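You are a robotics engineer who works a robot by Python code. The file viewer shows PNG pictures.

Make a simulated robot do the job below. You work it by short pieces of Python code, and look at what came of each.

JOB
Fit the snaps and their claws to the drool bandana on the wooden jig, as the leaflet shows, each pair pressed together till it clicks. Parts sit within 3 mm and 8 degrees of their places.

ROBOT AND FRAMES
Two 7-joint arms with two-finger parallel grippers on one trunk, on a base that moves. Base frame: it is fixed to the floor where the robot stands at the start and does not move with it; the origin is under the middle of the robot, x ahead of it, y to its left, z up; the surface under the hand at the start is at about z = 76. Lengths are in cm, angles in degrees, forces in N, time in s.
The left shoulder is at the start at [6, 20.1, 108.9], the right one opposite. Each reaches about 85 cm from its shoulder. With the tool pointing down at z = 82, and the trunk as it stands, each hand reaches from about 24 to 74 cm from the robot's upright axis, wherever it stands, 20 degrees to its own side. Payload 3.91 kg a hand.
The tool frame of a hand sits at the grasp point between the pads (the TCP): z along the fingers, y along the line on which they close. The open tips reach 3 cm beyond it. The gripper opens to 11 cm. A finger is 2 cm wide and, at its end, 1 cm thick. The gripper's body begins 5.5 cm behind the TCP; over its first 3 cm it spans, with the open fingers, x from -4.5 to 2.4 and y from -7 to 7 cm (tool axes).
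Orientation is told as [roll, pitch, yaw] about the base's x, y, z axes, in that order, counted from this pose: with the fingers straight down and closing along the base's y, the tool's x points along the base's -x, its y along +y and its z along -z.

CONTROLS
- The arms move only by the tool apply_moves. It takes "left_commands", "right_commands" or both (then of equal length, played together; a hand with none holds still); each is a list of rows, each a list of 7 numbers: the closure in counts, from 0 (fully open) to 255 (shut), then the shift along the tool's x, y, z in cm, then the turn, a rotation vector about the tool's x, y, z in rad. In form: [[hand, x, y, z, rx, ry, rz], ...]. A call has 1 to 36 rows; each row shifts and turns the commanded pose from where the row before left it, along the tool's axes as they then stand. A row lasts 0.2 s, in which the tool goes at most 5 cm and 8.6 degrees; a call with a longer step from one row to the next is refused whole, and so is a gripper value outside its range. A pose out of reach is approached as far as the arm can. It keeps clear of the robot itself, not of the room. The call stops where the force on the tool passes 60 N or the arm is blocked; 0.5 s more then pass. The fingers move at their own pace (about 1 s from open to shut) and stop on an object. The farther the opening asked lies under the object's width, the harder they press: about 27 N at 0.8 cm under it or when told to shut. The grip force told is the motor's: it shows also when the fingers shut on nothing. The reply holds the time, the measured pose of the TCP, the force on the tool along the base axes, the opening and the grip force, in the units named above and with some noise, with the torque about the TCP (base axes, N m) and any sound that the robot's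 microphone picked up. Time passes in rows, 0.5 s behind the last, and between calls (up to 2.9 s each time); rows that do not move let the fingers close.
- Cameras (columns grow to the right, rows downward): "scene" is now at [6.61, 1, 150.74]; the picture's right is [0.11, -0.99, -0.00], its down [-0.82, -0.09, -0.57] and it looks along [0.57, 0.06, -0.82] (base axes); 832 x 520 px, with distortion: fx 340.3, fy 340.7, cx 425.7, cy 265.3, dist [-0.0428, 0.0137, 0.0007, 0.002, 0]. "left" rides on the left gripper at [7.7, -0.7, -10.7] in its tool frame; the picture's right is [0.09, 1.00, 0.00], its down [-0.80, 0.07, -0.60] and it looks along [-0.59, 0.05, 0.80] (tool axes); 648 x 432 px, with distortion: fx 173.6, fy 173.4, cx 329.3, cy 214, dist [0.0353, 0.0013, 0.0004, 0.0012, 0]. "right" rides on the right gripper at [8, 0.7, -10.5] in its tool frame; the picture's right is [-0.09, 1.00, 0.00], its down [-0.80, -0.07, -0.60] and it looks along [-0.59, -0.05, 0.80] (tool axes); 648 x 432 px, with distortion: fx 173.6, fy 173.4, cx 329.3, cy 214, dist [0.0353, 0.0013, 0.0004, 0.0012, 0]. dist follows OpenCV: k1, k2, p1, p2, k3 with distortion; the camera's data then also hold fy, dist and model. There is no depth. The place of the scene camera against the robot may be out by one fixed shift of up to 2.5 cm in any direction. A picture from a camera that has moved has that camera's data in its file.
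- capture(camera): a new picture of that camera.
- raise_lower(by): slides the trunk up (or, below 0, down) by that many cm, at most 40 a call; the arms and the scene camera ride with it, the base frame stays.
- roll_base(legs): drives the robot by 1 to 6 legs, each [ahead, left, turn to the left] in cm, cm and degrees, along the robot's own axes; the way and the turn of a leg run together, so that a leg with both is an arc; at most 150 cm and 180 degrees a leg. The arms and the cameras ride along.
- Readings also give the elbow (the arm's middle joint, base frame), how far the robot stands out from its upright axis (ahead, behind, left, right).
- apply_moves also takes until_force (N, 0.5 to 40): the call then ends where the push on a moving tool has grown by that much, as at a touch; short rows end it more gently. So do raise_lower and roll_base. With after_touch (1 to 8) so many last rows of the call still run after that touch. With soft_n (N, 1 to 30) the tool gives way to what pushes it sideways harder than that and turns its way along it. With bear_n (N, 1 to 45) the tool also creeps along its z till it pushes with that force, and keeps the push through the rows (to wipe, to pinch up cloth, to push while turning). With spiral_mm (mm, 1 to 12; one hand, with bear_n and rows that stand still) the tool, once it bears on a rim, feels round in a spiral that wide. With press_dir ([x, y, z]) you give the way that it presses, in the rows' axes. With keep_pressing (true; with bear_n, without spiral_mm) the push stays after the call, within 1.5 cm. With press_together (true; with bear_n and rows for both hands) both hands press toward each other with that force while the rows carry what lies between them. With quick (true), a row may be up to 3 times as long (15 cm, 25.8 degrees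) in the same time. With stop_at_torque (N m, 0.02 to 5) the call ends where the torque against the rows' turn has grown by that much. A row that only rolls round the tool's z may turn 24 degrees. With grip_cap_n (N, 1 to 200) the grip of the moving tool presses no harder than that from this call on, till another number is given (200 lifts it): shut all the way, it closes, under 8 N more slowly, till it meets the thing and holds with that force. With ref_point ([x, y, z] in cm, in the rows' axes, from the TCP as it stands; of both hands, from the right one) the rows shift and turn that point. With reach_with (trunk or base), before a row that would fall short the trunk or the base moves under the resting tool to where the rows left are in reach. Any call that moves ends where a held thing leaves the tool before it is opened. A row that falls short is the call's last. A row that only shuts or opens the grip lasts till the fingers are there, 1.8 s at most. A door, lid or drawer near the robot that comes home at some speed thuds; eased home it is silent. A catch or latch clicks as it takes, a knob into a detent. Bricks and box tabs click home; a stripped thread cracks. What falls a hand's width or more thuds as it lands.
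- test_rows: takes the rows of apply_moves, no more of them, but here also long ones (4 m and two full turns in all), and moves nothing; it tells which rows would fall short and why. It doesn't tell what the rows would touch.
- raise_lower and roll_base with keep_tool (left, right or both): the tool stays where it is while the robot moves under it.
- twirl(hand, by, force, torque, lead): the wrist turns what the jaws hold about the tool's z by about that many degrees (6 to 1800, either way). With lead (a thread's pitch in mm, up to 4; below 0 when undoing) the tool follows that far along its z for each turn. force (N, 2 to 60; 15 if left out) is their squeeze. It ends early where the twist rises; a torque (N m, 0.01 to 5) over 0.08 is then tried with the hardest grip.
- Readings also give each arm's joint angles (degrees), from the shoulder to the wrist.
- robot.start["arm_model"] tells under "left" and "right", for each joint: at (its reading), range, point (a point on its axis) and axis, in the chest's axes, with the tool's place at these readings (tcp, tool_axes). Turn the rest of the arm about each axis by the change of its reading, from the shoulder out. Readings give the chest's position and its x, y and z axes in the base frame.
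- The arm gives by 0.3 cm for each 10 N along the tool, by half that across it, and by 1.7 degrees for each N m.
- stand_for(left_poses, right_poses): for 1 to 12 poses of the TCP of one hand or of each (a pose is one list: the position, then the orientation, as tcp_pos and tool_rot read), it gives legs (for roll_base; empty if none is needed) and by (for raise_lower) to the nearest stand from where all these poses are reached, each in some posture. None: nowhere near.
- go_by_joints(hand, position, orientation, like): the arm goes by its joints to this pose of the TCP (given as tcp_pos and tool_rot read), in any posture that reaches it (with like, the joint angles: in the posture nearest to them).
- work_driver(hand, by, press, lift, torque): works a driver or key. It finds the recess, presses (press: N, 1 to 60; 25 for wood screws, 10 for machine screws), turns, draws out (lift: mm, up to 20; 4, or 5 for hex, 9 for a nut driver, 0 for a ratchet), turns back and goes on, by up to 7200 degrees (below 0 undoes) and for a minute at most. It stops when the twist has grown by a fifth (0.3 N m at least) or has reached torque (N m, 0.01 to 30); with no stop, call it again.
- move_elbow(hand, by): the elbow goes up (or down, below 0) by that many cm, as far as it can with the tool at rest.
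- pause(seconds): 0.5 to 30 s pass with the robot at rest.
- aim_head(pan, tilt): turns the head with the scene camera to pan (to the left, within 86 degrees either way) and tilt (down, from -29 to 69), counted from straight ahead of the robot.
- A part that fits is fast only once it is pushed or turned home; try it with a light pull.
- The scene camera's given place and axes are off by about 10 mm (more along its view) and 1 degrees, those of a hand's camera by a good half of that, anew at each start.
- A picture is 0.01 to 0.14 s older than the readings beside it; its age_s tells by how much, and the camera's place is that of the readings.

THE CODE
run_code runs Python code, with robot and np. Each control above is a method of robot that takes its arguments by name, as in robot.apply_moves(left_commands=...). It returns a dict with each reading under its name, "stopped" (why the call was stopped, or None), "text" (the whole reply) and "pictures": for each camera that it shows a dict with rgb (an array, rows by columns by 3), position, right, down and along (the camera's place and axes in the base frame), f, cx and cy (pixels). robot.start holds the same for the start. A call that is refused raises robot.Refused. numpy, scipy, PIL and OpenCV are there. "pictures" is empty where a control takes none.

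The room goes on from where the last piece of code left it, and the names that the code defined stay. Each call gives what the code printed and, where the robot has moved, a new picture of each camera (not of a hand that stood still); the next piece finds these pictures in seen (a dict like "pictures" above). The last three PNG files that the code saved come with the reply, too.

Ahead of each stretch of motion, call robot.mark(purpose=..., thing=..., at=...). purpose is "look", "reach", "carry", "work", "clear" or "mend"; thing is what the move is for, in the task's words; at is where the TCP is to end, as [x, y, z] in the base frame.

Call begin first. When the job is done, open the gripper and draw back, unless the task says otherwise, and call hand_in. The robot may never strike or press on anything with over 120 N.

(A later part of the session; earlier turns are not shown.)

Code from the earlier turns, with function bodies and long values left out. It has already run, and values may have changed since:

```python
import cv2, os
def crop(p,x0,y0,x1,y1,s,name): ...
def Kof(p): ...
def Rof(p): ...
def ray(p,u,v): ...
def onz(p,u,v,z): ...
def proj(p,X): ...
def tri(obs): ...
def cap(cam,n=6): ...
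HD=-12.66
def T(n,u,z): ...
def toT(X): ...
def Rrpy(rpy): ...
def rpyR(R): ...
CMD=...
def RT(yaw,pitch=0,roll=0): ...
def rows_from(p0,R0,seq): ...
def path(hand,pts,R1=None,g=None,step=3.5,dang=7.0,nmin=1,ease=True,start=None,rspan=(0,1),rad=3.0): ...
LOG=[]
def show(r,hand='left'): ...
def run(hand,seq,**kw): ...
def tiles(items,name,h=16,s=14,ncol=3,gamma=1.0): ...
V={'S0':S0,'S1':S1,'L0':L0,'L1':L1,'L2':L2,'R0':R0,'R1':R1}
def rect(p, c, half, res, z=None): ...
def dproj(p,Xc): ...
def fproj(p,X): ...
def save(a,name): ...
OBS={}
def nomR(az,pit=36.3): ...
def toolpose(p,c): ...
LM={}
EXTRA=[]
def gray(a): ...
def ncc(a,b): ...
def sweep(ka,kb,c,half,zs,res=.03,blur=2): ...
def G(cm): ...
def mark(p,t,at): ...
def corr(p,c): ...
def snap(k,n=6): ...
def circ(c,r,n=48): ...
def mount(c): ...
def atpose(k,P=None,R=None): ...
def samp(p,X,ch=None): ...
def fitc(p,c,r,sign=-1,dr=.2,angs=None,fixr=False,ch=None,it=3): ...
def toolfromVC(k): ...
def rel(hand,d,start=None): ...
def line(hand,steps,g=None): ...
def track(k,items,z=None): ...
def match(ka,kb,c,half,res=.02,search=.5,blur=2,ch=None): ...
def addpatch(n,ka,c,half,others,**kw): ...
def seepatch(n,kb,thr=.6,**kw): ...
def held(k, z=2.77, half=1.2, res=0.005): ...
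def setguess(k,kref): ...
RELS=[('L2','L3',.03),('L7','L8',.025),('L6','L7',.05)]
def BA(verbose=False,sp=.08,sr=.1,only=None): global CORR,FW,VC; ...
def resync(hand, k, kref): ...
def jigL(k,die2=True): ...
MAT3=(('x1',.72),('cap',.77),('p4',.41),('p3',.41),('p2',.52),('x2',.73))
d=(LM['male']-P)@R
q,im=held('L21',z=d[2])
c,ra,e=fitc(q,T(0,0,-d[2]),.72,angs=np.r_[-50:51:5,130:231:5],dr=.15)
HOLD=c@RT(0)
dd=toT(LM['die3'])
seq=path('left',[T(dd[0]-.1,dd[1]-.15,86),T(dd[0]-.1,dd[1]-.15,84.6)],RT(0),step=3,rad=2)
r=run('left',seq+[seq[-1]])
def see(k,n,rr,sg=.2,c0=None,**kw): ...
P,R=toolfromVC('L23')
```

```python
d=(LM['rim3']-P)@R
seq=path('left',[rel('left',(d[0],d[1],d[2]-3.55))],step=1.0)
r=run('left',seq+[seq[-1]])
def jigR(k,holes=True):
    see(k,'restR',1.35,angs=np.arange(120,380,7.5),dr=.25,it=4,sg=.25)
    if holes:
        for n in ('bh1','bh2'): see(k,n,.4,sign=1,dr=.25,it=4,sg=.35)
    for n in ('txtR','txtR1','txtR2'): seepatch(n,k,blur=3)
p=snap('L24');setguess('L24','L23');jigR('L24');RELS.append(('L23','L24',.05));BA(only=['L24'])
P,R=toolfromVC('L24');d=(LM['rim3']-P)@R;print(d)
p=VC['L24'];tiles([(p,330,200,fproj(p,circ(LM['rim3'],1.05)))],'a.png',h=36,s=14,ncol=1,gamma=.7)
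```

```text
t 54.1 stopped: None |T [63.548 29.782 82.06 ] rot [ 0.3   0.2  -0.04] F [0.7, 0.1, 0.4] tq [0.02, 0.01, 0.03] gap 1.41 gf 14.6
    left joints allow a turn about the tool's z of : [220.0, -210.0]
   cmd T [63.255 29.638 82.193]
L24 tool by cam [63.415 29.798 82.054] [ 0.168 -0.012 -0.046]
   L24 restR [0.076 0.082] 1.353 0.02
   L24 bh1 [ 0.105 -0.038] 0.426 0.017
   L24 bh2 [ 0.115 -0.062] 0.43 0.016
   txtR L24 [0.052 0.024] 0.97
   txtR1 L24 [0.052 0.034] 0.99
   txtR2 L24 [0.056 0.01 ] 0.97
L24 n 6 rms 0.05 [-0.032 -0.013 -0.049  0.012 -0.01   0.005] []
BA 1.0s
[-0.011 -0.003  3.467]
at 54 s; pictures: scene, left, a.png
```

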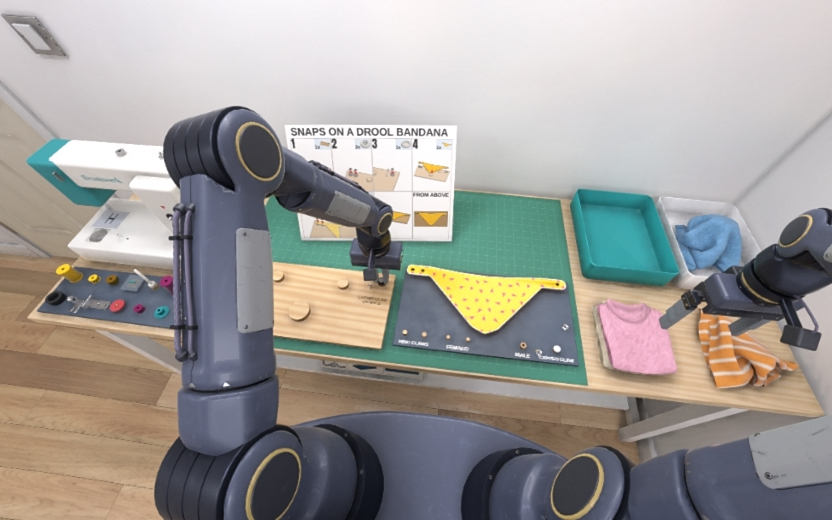

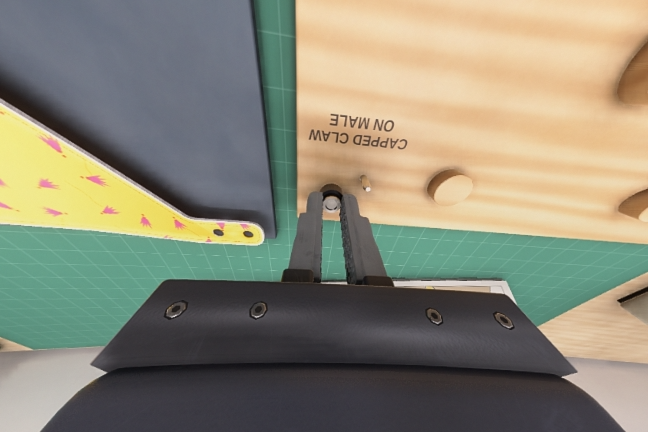

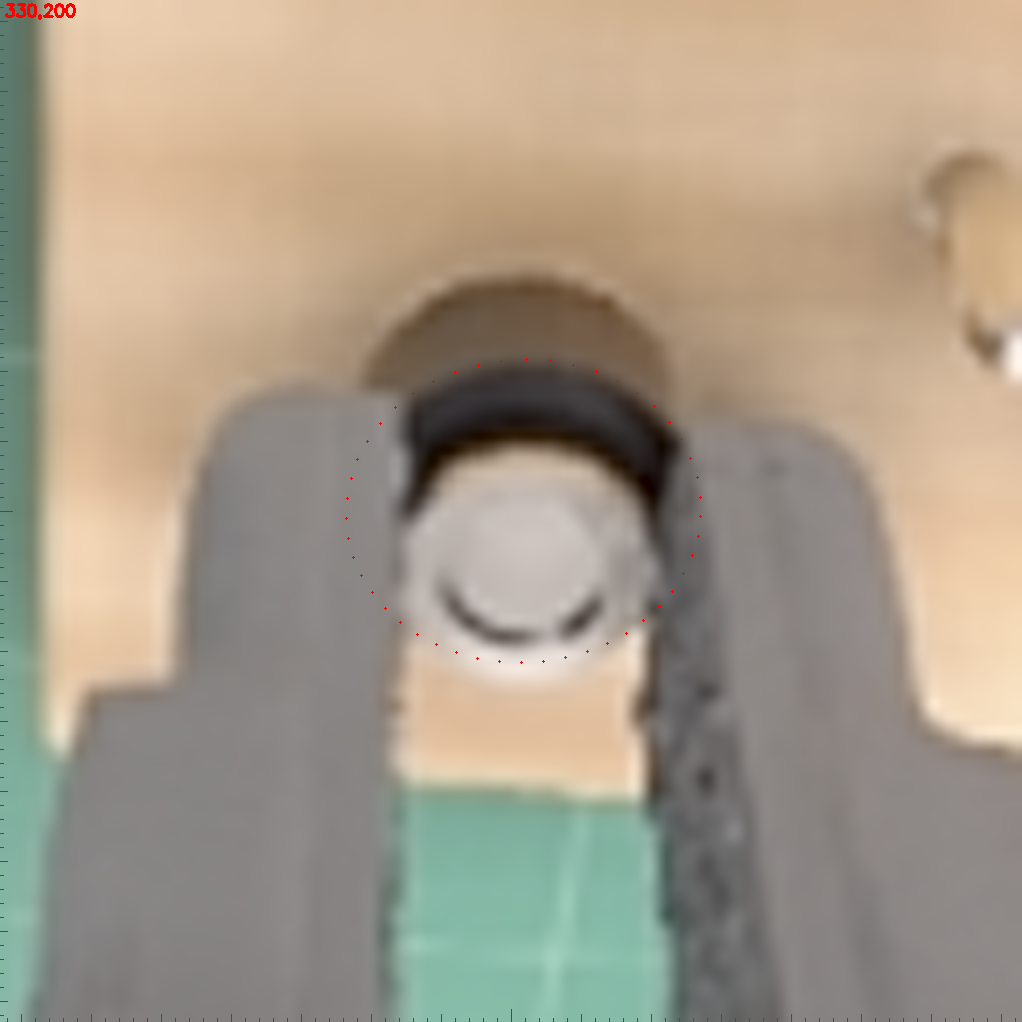

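```python
r=run('left',line('left',[(0,0,.1),(0,0,.1),(0,0,.1),(0,0,.07),(0,0,.06),(0,0,0)]),until_force=3)
p=snap('L25');setguess('L25','L24');jigR('L25');BA(only=['L25'])
if r['stopped']: resync('left','L25','L24')
P,R=toolfromVC('L25');d=(LM['rim3']-P)@R
e=fproj(VC['L25'],LM['rim3'])-fproj(VC['L10'],LM['die1'])-[.15,.1];print(d,'px error',e);p=VC['L25']
if np.abs(e).max()<.55 and d[2]<3.13:
    mark("clear","male snap",CMD['left'][0]+[0,0,3])
    r=run('left',line('left',[(0,0,0)],g=G(2.2)))
    p=snap('L26');setguess('L26','L25');jigR('L26');BA(only=['L26']);p=VC['L26']
    for h in (.1,.15,.2):
        c,ra,e=fitc(p,LM['rim3']+[0,0,h],.7,dr=.15);print(h,(c-LM['rim3'])@R,ra,e)
tiles([(p,330,200,fproj(p,circ(LM['rim3'],1.05)))],'a.png',h=36,s=14,ncol=1,gamma=.7)
```

```text
t 55.7 stopped: None |T [63.35 29.84 81.53] rot [ 0.2   0.2  -0.04] F [-0.2, 0.3, 0.1] tq [0.0, 0.0, 0.0] gap 1.41 gf 14.3
    left joints allow a turn about the tool's z of : [220.0, -210.0]
   cmd T [63.255 29.638 81.763]
L25 tool by cam [63.528 29.905 81.637] [ 0.231 -0.028 -0.13 ]
   L25 restR [-0.051  0.006] 1.348 0.016
   L25 bh1 [-0.057  0.033] 0.43 0.019
   L25 bh2 [-0.045  0.024] 0.426 0.018
   txtR L25 [-0.037  0.014] 0.96
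   txtR1 L25 [-0.041  0.012] 0.99
   txtR2 L25 [-0.035  0.014] 0.97
L25 n 6 rms 0.04 [-0.106 -0.09  -0.036 -0.046  0.039  0.019] []
BA 0.9s
[0.015 0.014 3.065] px error [ 0.191 -0.546]
t 56.4 stopped: None |T [63.324 29.865 81.57 ] rot [ 0.2   0.2  -0.04] F [-0.8, 0.3, -0.4] tq [0.03, -0.01, 0.01] gap 2.12 gf 0.1
    left_mean force : [-0.25, 0.3, 0.74]
    right_mean force : [-0.02, -0.11, -0.01]
    left joints allow a turn about the tool's z of : [220.0, -210.0]
   cmd T [63.255 29.638 81.763]
L26 tool by cam [63.499 29.94  81.678] [ 0.271  0.043 -0.128]
   L26 restR [ 0.001 -0.085] 1.333 0.013
   L26 bh1 [-0.004 -0.024] 0.427 0.021
   L26 bh2 [-0.002 -0.022] 0.421 0.014
   txtR L26 [ 0.028 -0.04 ] 0.97
   txtR1 L26 [ 0.023 -0.047] 0.99
   txtR2 L26 [ 0.028 -0.036] 0.97
L26 n 6 rms 0.04 [-0.091 -0.082 -0.032 -0.029  0.035  0.013] []
BA 0.8s
0.1 [ 0.033  0.007 -0.1  ] 0.7230954966820521 0.0163450893714924
0.15 [ 0.065  0.002 -0.15 ] 0.7195435612289989 0.01653457283538451
0.2 [ 0.096 -0.002 -0.2  ] 0.7169888288004201 0.016127204305219214
at 56 s; pictures: scene, left, a.png
```

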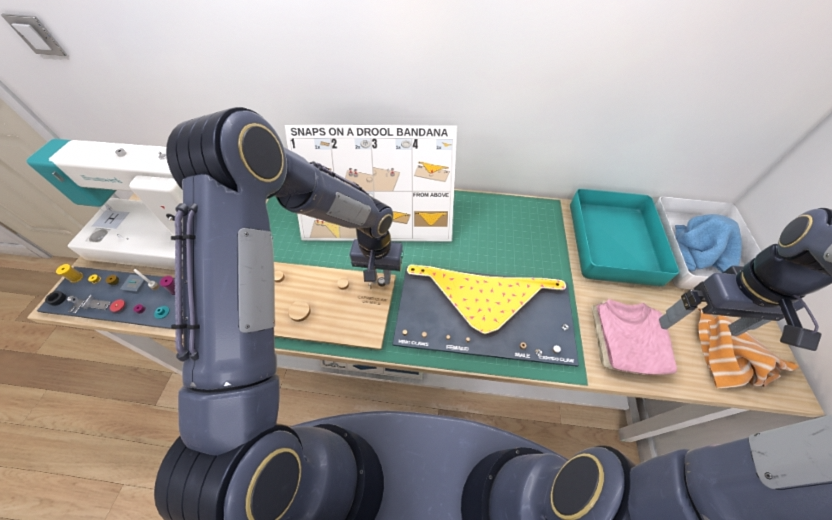

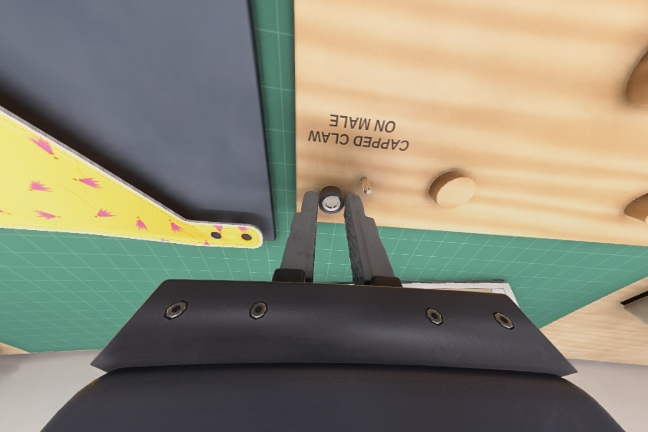

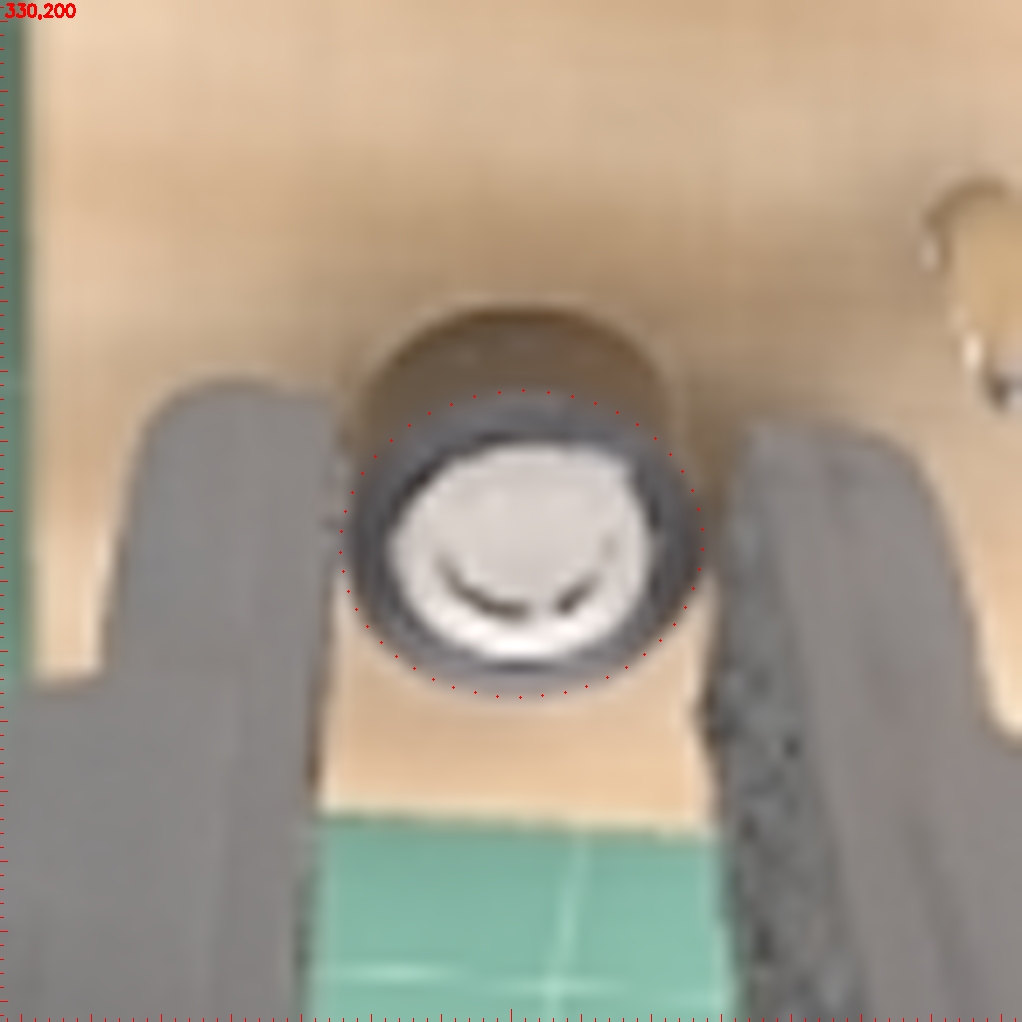

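```python
def grid(p,c,half,res,step=1.0,pts=None,gamma=1):
    im=(255*np.clip(rect(p,c,half,res)/255,0,1)**gamma).astype(np.uint8).copy();h,w=im.shape[:2];cy,cx=h//2,w//2
    for n in np.arange(np.ceil(c[0]-half[0]),c[0]+half[0],step):
        y=int(round(cy-(n-c[0])/res));cv2.line(im,(0,y),(10,y),(255,0,0),1);cv2.putText(im,'%g'%n,(12,y+4),0,.4,(255,0,0),1)
        for u in np.arange(np.ceil(c[1]-half[1]),c[1]+half[1],step):
            cv2.circle(im,(int(round(cx-(u-c[1])/res)),y),1,(0,0,255),-1)
    for u in np.arange(np.ceil(c[1]-half[1]),c[1]+half[1],step):
        x=int(round(cx-(u-c[1])/res));cv2.putText(im,'%g'%u,(x-8,h-4),0,.4,(255,0,0),1)
    if pts is not None:
        for q in np.atleast_2d(pts): cv2.circle(im,(int(round(cx-(q[1]-c[1])/res)),int(round(cy-(q[0]-c[0])/res))),1,(255,0,0),-1)
    return im
zb=LM['bh1'][2];print(zb)
save(np.vstack([grid(VC[k],(67.3,18.5,zb),(2.6,7),.011) for k in ('L23','L26')]),'a.png')
save(np.vstack([grid(VC[k],(67.2,-11,zb),(2.4,7),.014) for k in ('L22','L0','L1','S1')]),'b.png')
crop(V['L26'],0,95,280,260,5,'c.png')
for yaw in (90,-90):
    seqR=[(T(67.3,-14.2,86),RT(yaw),150),(T(67.3,-14.2,81),RT(yaw),150),(T(67.3,-14.2,85),RT(yaw),150),(T(63.4,29.8,85),RT(yaw),150),(T(63.4,29.8,81),RT(yaw),150)]
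    seqL=[(T(67.6,21.2,86),RT(90),150),(T(67.6,21.2,81),RT(90),150),(T(67.6,21.2,85),RT(90),150),(T(63.8,65.1,85),RT(90),150),(T(63.8,65.1,81),RT(90),150)]
    print(yaw,robot.test_rows(left_commands=rows_from(*CMD['left'][:2],seqL),right_commands=rows_from(*CMD['right'][:2],seqR))['text'])
```

```text
78.61488428625013
90 every row is in reach
-90 every row is in reach
at 56 s; pictures: scene, a.png, b.png, c.png
```

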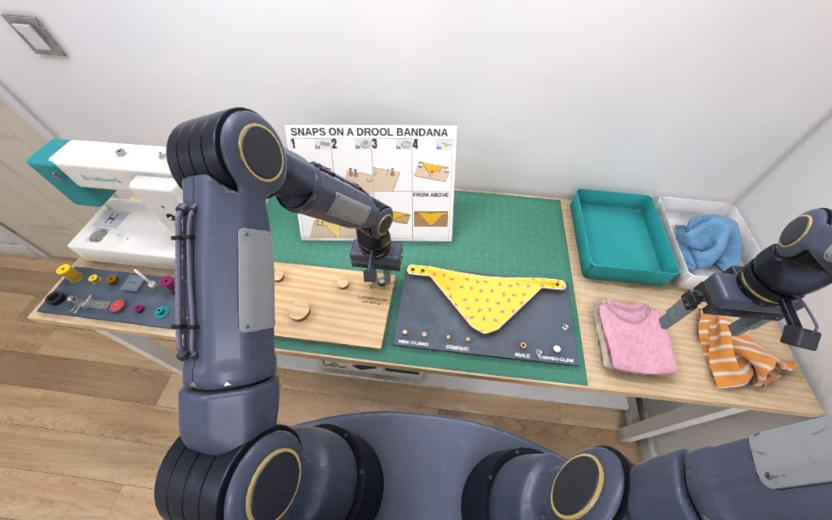

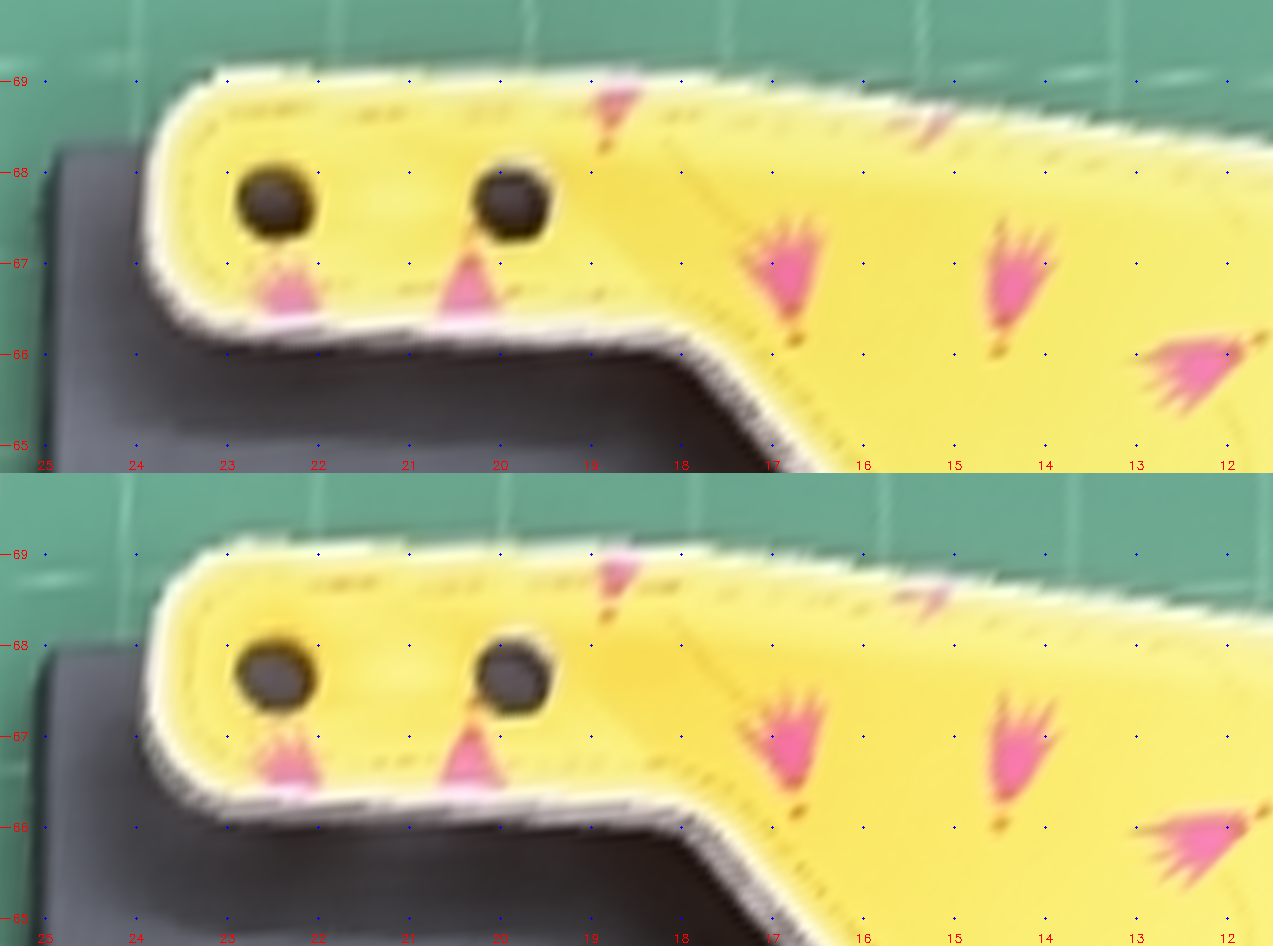

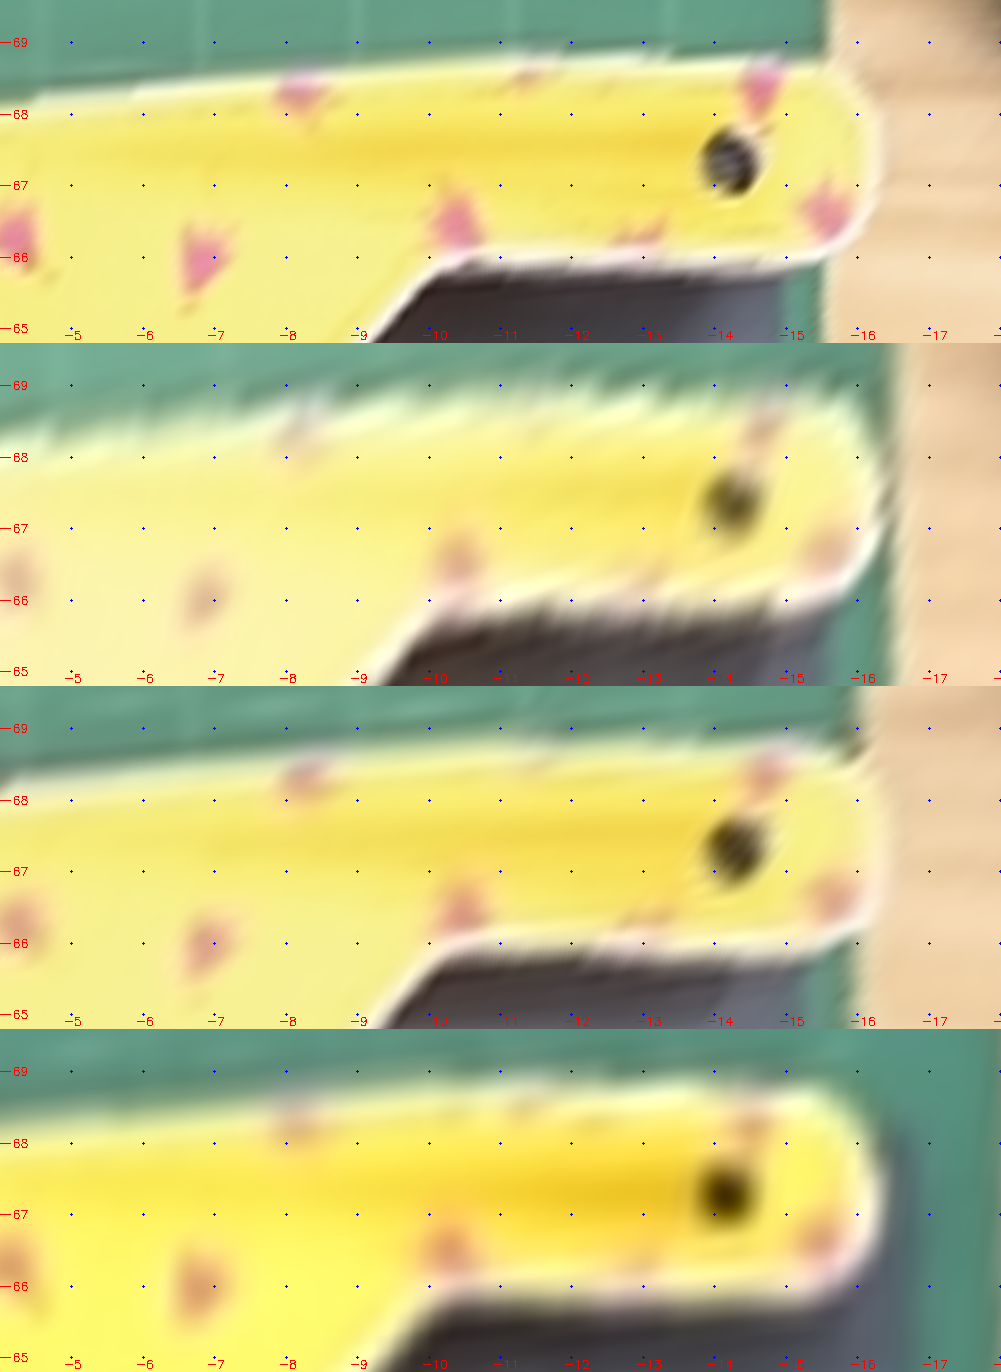

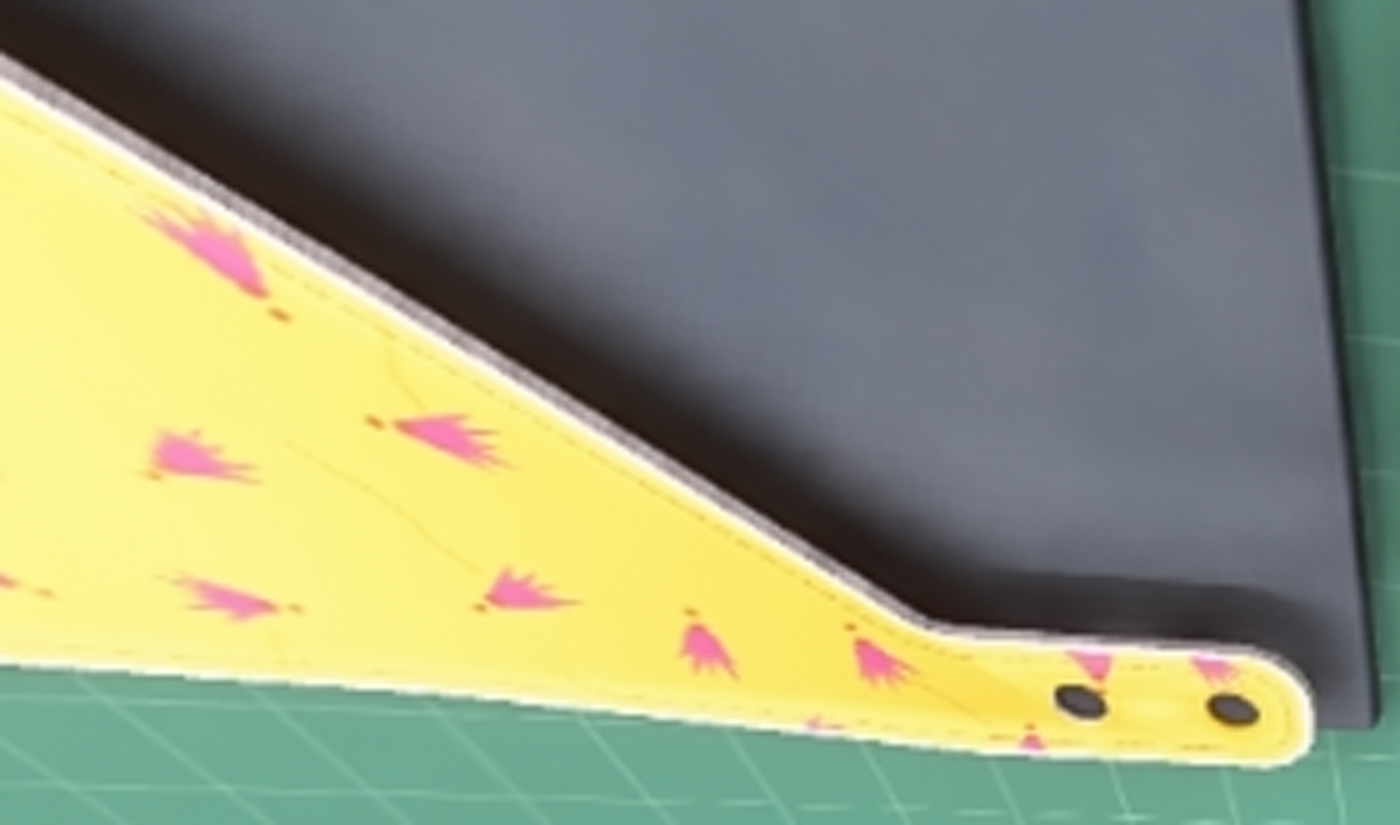

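```python
CMD['right'][0]=np.mean([l['right_tcp_pos'] for l in LOG],0);CMD['right'][1]=Rrpy(np.mean([l['right_tool_rot'] for l in LOG],0)-[0,.15,0])
print(toT(CMD['right'][0]),rpyR(CMD['right'][1]))
def run2(sl,sr,**kw):
    n=max(len(sl),len(sr));sl=sl+[sl[-1]]*(n-len(sl));sr=sr+[sr[-1]]*(n-len(sr))
    r=robot.apply_moves(left_commands=rows_from(*CMD['left'][:2],sl),right_commands=rows_from(*CMD['right'][:2],sr),**kw)
    for h,s in (('left',sl),('right',sr)):
        CMD[h]=[s[-1][0].copy(),s[-1][1].copy(),s[-1][2]];show(r,h);print('   cmd T',toT(CMD[h][0]))
    LOG.append(r);return r
b1,b2,b3=[toT(LM[n]) for n in ('bh1','bh2','bh3')]
yb=-np.degrees(np.arctan2(b1[0]-b3[0],b1[1]-b3[1]));j1,j3=toT(LM['die1']),toT(LM['rim3']);yj=-np.degrees(np.arctan2(j1[0]-j3[0],j1[1]-j3[1]))
print(b1,b2,b3,yb,j1,j3,yj,np.linalg.norm(b1-b3),np.linalg.norm(j1-j3))
gl=(b1+b2)/2;gr=b3+[0,.1,0];P0=toT(CMD['left'][0])
mark("reach","drool bandana",T(gl[0],gl[1],81))
sr=path('right',[T(gr[0]-1,gr[1]-1,89),T(gr[0],gr[1],84)],RT(-90+yb),G(4.2),step=3.5,rad=4,nmin=20)
sl=path('left',[T(P0[0],P0[1],85.5),T(gl[0]-.1,gl[1]-.1,85.5),T(gl[0]-.1,gl[1]-.1,83.5)],RT(90+yb),G(4.2),step=3,rspan=(.2,1),rad=2,nmin=len(sr),dang=8)
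sl=[(a,b,G(2.2) if a[2]<83.2 and i<8 else g) for i,(a,b,g) in enumerate(sl)]
print(len(sl),len(sr))
r=run2(sl+[sl[-1]],sr+[sr[-1]]);print(r['left_joint angles'],r['right_joint angles'])
snap('L27');snap('R2')
```

```text
[ 48.625 -30.081 100.498] [  0.061  -0.05  -12.7  ]
[67.67  22.46  78.615] [67.638 19.869 78.621] [ 67.263 -14.175  78.628] -0.636911904649085 [63.834 66.359 78.526] [63.443 29.826 78.524] -0.6129824465979001 36.637948384256994 36.5341340299172
20 20
t 61.6 stopped: None |T [67.727 21.26  83.24 ] rot [ 0.2  -0.3  89.16] F [1.4, -0.5, 0.8] tq [-0.03, -0.03, 0.0] gap 4.14 gf 0.1
    left joints allow a turn about the tool's z of : [310.0, -100.0]
    right joints allow a turn about the tool's z of : [130.0, -290.0]
   cmd T [67.554 21.065 83.5  ]
t 61.6 stopped: None |T [ 67.154 -14.013  83.92 ] rot [ -0.2    0.2  -90.34] F [0.6, -0.9, 0.2] tq [0.04, 0.04, -0.03] gap 4.17 gf 0.0
    left joints allow a turn about the tool's z of : [310.0, -100.0]
    right joints allow a turn about the tool's z of : [130.0, -290.0]
   cmd T [ 67.263 -14.075  84.   ]
[-25.6, 65.5, -20.6, 78.1, -1.2, 43.7, 105.9] [-0.8, 53.5, -19.5, 82.4, -6.0, 42.2, 84.2]
L27 tool by cam [67.584 21.258 83.269] [ 0.193 -0.488 89.292]
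R2 tool by cam [ 67.193 -14.138  84.066] [ -0.365  -0.01  -90.432]
at 62 s; pictures: scene, right, left
```

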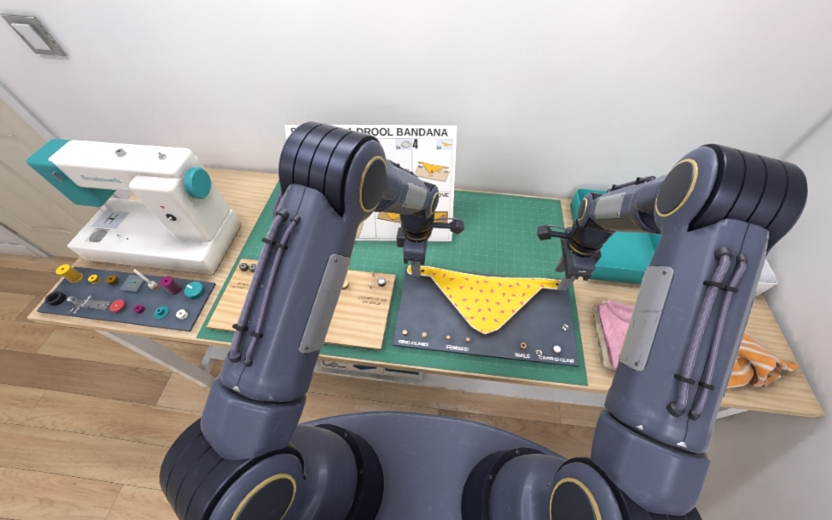

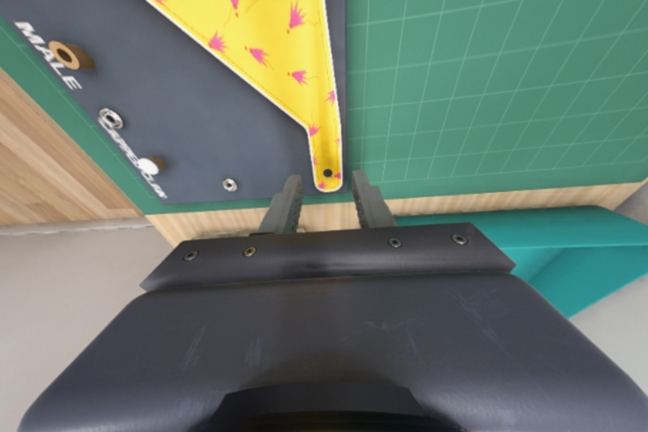

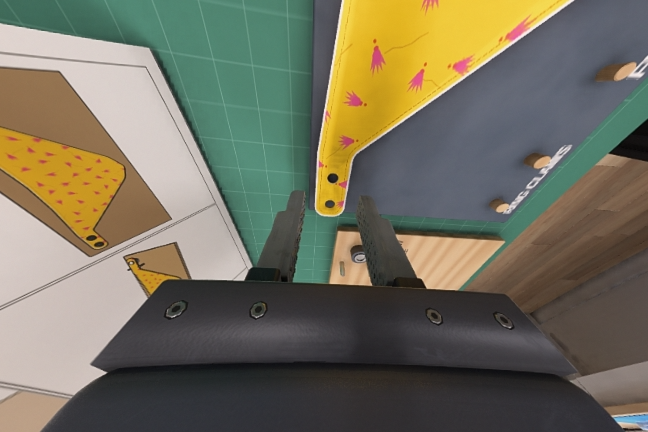

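```python
for n in ('bh1','bh2'): see('L27',n,.42,sign=1,dr=.3,it=4,sg=.15)
see('L27','p1',.52,sg=.4,dr=.3,ch=(1,0,0));see('L27','p2',.52,sg=.4,dr=.3,ch=(1,0,0))
see('R2','bh3',.42,sign=1,dr=.3,it=4,sg=.15)
see('R2','x2',.72,sg=.3,dr=.3);see('R2','x1',.72,sg=.5,dr=.25);see('R2','cap',.77,sg=.5,dr=.25,angs=np.arange(-110,111,7.5))
zb=LM['bh1'][2]
for nm,k,uv,oth in (('fA','L27',(346,142),['L23','L26','R1']),('fB','L27',(354,99),['L23','L26','L1','R1']),('fC','L27',(377,60),['L23','L26','L22','L1','R1']),
   ('fD','R2',(298,76),['L22','L1','R1']),('fE','R2',(257,56),['L22','L1','R1']),('fF','R2',(296,18),['L22','L1','R1'])):
    addpatch(nm,k,toT(onz(VC[k],*uv,zb)),(.8,.8),oth,blur=4,ch=(0,1,0),search=.4,thr=.8)
EXTRA.append(lambda L:[(L[n][2]-L['bh2'][2])/.03 for n in ('bh1','bh3','fA','fB','fC','fD','fE','fF') if n in L])
BA(only=['L27','R2','R1','L22']);print(CORR)
PL,RL=toolfromVC('L27');PR,RR=toolfromVC('R2')
print(toT(PL),rpyR(RL)-[0,0,HD],toT(PR),rpyR(RR)-[0,0,HD])
for n in ('bh1','bh2','bh3'): print(n,toT(LM[n]),(LM[n]-PL)@RL,(LM[n]-PR)@RR)
def fingerpts(k,gap):
    q=atpose(k,np.zeros(3),np.eye(3));return fproj(q,[[sx*FW[0],sy*(gap/2+FW[1]),3] for sx in (1,-1) for sy in (1,-1)])
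tiles([(V['L27'],331,200,fingerpts('L27',4.14)),(V['R2'],328,180,fingerpts('R2',4.17))],'a.png',h=40,s=9,ncol=2,gamma=.8)
crop(V['L27'],0,100,200,300,6,'b.png')
```

```text
L27 bh1 [-0.083 -0.062] 0.446 0.011
   L27 bh2 [-0.075 -0.055] 0.438 0.01
   L27 p1 [ 0.003 -0.063] 0.513 0.023
   L27 p2 [ 0.046 -0.041] 0.509 0.023
   R2 bh3 [-0.064 -0.056] 0.421 0.01
   R2 x2 [-0.022 -0.107] 0.723 0.031
   R2 x1 [-0.073 -0.14 ] 0.719 0.028
   R2 cap [-0.074 -0.106] 0.779 0.015
   fA L23 [ 0.101 -0.027] 0.98
   fA L26 [ 0.109 -0.051] 0.99
   fA R1 [0.094 0.021] 0.93
   fB L23 [ 0.141 -0.054] 0.98
   fB L26 [ 0.142 -0.082] 0.98
   fB L1 [ 0.159 -0.094] 0.97
   fB R1 [ 0.141 -0.005] 0.92
   fC L23 [ 0.117 -0.079] 0.99
   fC L26 [ 0.106 -0.106] 0.99
   fC L22 [-0.4   -0.267] 0.24
   fC L1 [ 0.106 -0.108] 0.96
   fC R1 [ 0.096 -0.009] 0.91
   fD L22 [0.153 0.02 ] 0.99
   fD L1 [ 0.164 -0.051] 0.97
   fD R1 [ 0.4   -0.148] 0.36
   fE L22 [0.086 0.059] 0.99
   fE L1 [ 0.08 -0.02] 0.98
   fE R1 [-0.224  0.253] 0.3
   fF L22 [ 0.12  -0.014] 0.41
   fF L1 [ 0.114 -0.102] 0.37
   fF R1 [ 0.321 -0.4  ] 0.2
L22 n 16 rms 0.08 [ 0.112  0.018  0.015  0.044 -0.068  0.002] []
L27 n 7 rms 0.10 [ 0.047 -0.02   0.105  0.011 -0.035 -0.021] []
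R1 n 19 rms 0.16 [-0.027  0.106  0.022  0.097  0.005  0.06 ] []
R2 n 7 rms 0.13 [ 0.032  0.04  -0.006  0.026 -0.023 -0.064] []
BA 0.9s
{'S': array([ 0.762,  0.154, -0.44 , -0.154,  1.047, -0.009]), 'L': array([-0.382, -0.942,  1.598,  0.262,  1.028,  0.137]), 'R': array([ 0.027,  1.018,  0.632, -0.42 ,  0.787, -0.06 ])}
[67.643 21.253 83.376] [ 0.161 -0.507 89.272] [ 67.209 -14.085  84.056] [ -0.348   0.021 -90.496]
bh1 [67.641 22.447 78.639] [-1.152  0.003  4.748] [36.532  0.149  5.43 ]
bh2 [67.614 19.848 78.648] [ 1.446 -0.002  4.716] [33.934  0.144  5.42 ]
bh3 [ 67.219 -14.159  78.643] [35.455 -0.039  4.419] [-0.076  0.044  5.412]
at 62 s; pictures: a.png, b.png
```

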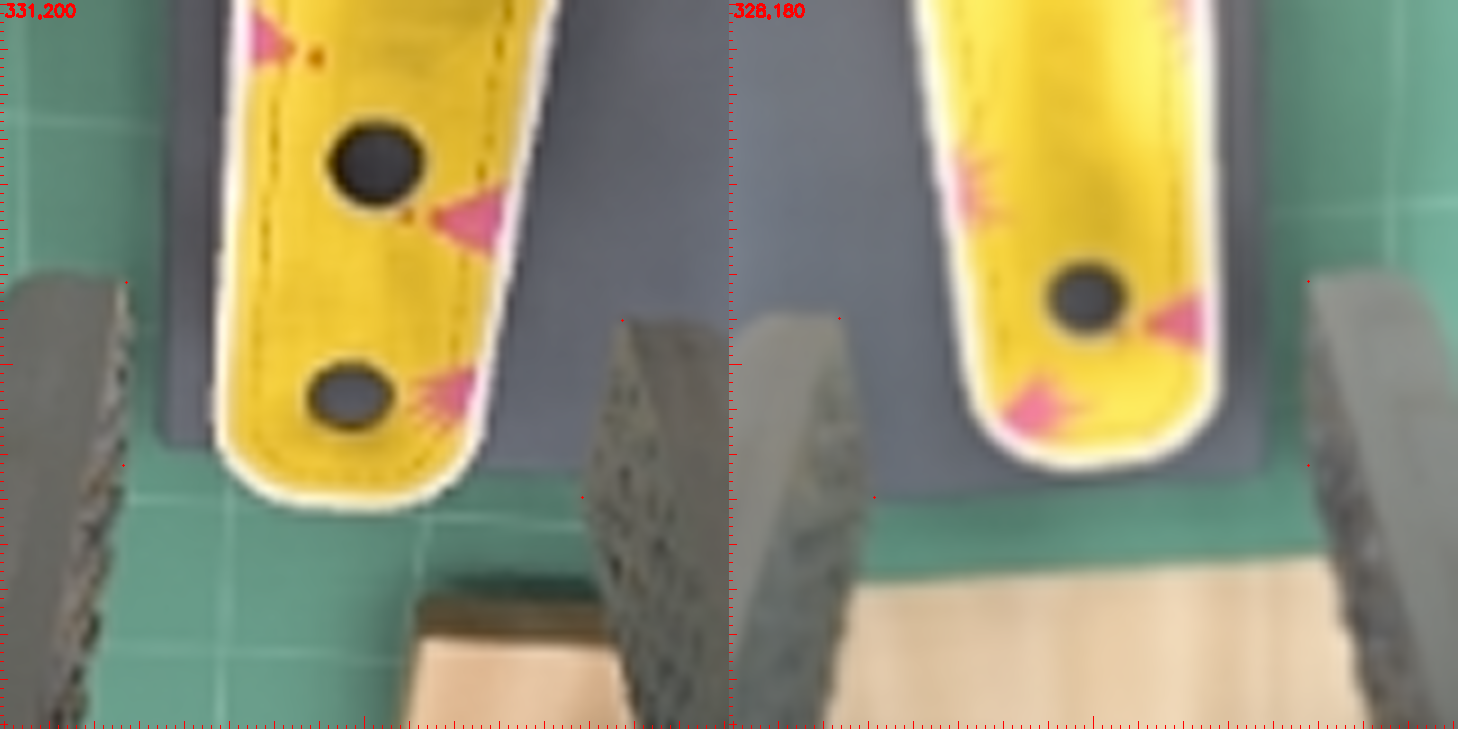

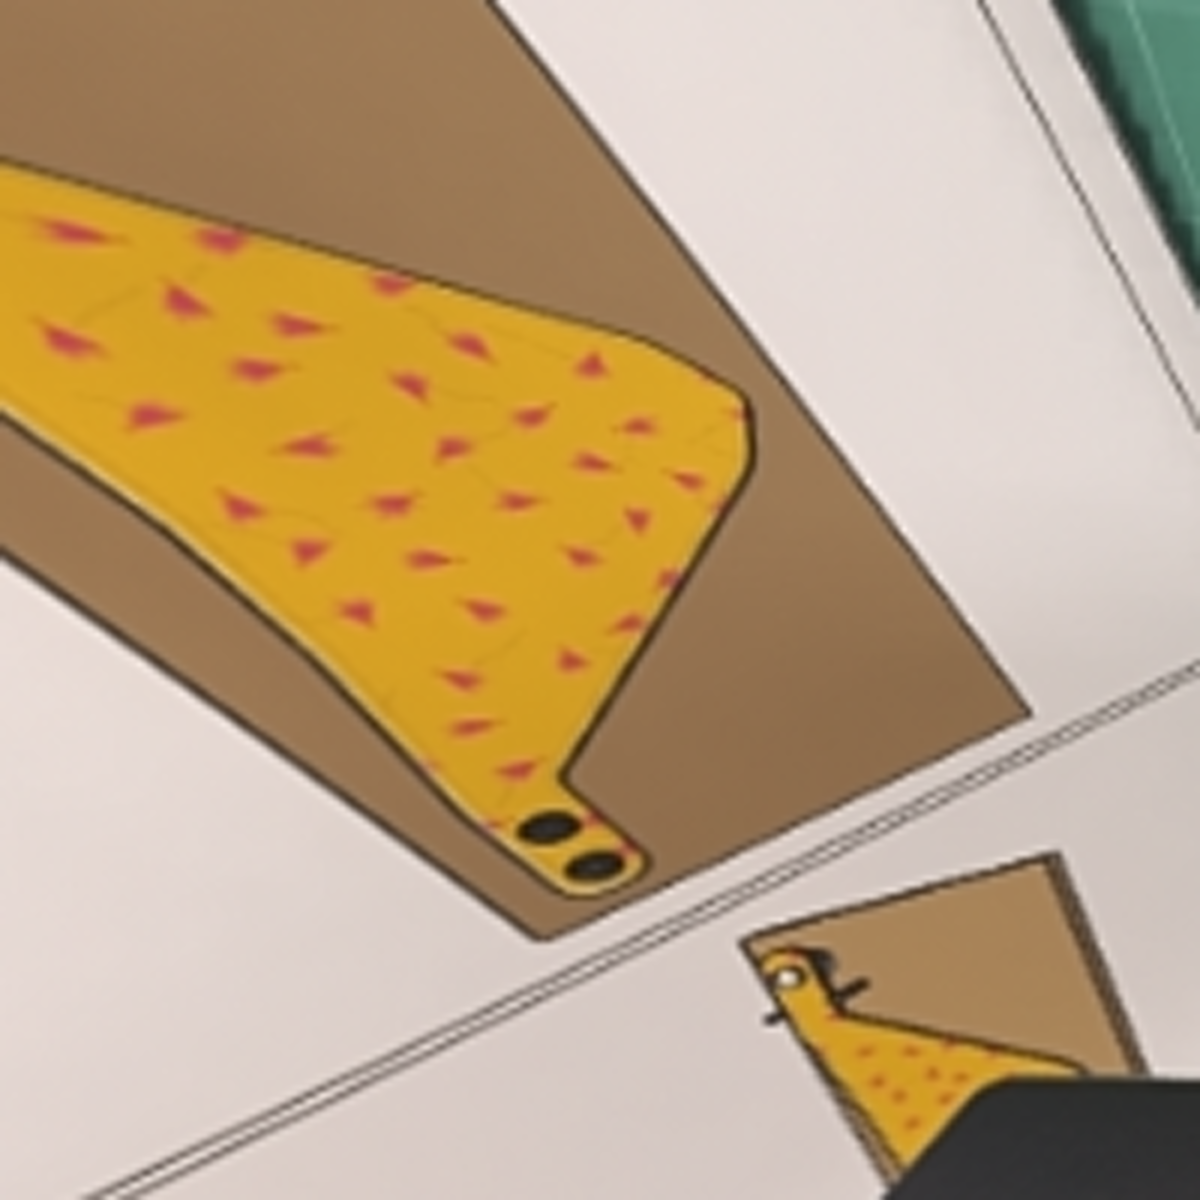

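```python
sl=path('left',[rel('left',(.12,0,2.33))],step=1.2,nmin=4);sr=path('right',[rel('right',(0,.04,3.0))],step=1.2,nmin=4)
r=run2(sl+[sl[-1]],sr+[sr[-1]])
snap('L28');snap('R3');setguess('L28','L27');setguess('R3','R2')
for n in ('bh1','bh2'): see('L28',n,.42,sign=1,dr=.3,it=4,sg=.15)
see('L28','p1',.52,sg=.4,dr=.3,ch=(1,0,0));see('L28','p2',.52,sg=.4,dr=.3,ch=(1,0,0))
see('R3','bh3',.42,sign=1,dr=.3,it=4,sg=.15)
see('R3','x2',.72,sg=.3,dr=.3);see('R3','x1',.72,sg=.5,dr=.25);see('R3','cap',.77,sg=.5,dr=.25,angs=np.arange(-110,111,7.5))
FK=dict(blur=4,ch=(0,1,0),search=.4,thr=.8)
for n in ('fA','fB','fC'): seepatch(n,'L28',**FK)
for n in ('fD','fE'): seepatch(n,'R3',**FK)
RELS+=[('L27','L28',.06),('R2','R3',.05)]
BA(only=['L28','R3'])
PL,RL=toolfromVC('L28');PR,RR=toolfromVC('R3')
for n in ('bh1','bh2','bh3'): print(n,toT(LM[n]),(LM[n]-PL)@RL,(LM[n]-PR)@RR)
if abs(((LM['bh2']-PL)@RL)[1])<.15 and abs(((LM['bh3']-PR)@RR)[1])<.15:
    r=run2(line('left',[(0,0,0)],g=255),line('right',[(0,0,0)],g=255),grip_cap_n=15)
    snap('L29');snap('R4')
    tiles([(V['L29'],331,205),(V['R4'],328,190)],'a.png',h=40,s=9,ncol=2,gamma=.8)
```

```text
t 62.9 stopped: None |T [67.65  21.192 80.9  ] rot [ 0.2  -0.2  89.16] F [-0.7, -0.6, -0.1] tq [0.02, 0.03, -0.02] gap 4.14 gf 0.0
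    left joints allow a turn about the tool's z of : [310.0, -100.0]
    right joints allow a turn about the tool's z of : [130.0, -290.0]
   cmd T [67.553 20.945 81.17 ]
t 62.9 stopped: None |T [ 67.156 -14.023  80.99 ] rot [ -0.4    0.2  -90.34] F [0.3, -0.2, 0.2] tq [0.0, 0.02, -0.01] gap 4.17 gf 0.0
    left joints allow a turn about the tool's z of : [310.0, -100.0]
    right joints allow a turn about the tool's z of : [130.0, -290.0]
   cmd T [ 67.303 -14.076  81.   ]
L28 tool by cam [67.693 21.166 81.051] [ 0.158 -0.438 89.131]
R3 tool by cam [ 67.275 -14.186  80.993] [ -0.296   0.076 -90.481]
   L28 bh1 [-0.021  0.062] 0.45 0.01
   L28 bh2 [-0.022  0.033] 0.444 0.011
   L28 p1 [-0.077  0.038] 0.542 0.039
   L28 p2 [0.009 0.028] 0.505 0.025
   R3 bh3 [0.11  0.033] 0.42 0.013
   R3 x2 [0.058 0.029] 0.722 0.03
   R3 x1 [0.001 0.042] 0.714 0.036
   R3 cap [-0.016  0.04 ] 0.782 0.015
   fA L28 [-0.049  0.054] 0.99
   fB L28 [-0.028  0.041] 1.0
   fC L28 [-0.025  0.052] 0.99
   fD R3 [0.097 0.073] 1.0
   fE R3 [0.069 0.09 ] 1.0
L28 n 7 rms 0.13 [-0.014 -0.053 -0.011  0.     0.004  0.078] []
R3 n 6 rms 0.11 [-0.091  0.056 -0.003 -0.01   0.04  -0.025] []
BA 1.3s
bh1 [67.659 22.456 78.63 ] [-1.327  0.031  2.421] [36.611  0.187  2.399]
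bh2 [67.631 19.85  78.635] [1.279 0.024 2.396] [34.005  0.181  2.391]
bh3 [ 67.252 -14.165  78.629] [35.295 -0.066  2.142] [-0.012  0.103  2.364]
t 64.4 stopped: None |T [67.607 21.203 81.07 ] rot [ 0.1  -0.2  89.16] F [-0.4, -2.0, -0.1] tq [0.11, -0.05, -0.02] gap 2.78 gf 13.5
    left_mean force : [-0.33, -0.29, 0.17]
    right_mean force : [0.31, 0.06, 0.37]
    left joints allow a turn about the tool's z of : [310.0, -100.0]
    right joints allow a turn about the tool's z of : [130.0, -290.0]
   cmd T [67.553 20.945 81.17 ]
t 64.4 stopped: None |T [ 67.157 -13.981  80.86 ] rot [ -0.4   -0.3  -90.24] F [0.6, 0.5, 1.3] tq [-0.03, -0.04, 0.04] gap 2.74 gf 13.0
    left_mean force : [-0.33, -0.29, 0.17]
    right_mean force : [0.31, 0.06, 0.37]
    left joints allow a turn about the tool's z of : [310.0, -100.0]
    right joints allow a turn about the tool's z of : [130.0, -290.0]
   cmd T [ 67.303 -14.076  81.   ]
L29 tool by cam [67.506 21.11  81.073] [ 0.062 -0.31  89.322]
R4 tool by cam [ 67.138 -14.02   81.123] [ -0.292  -0.567 -90.414]
at 64 s; pictures: scene, right, left, a.png
```

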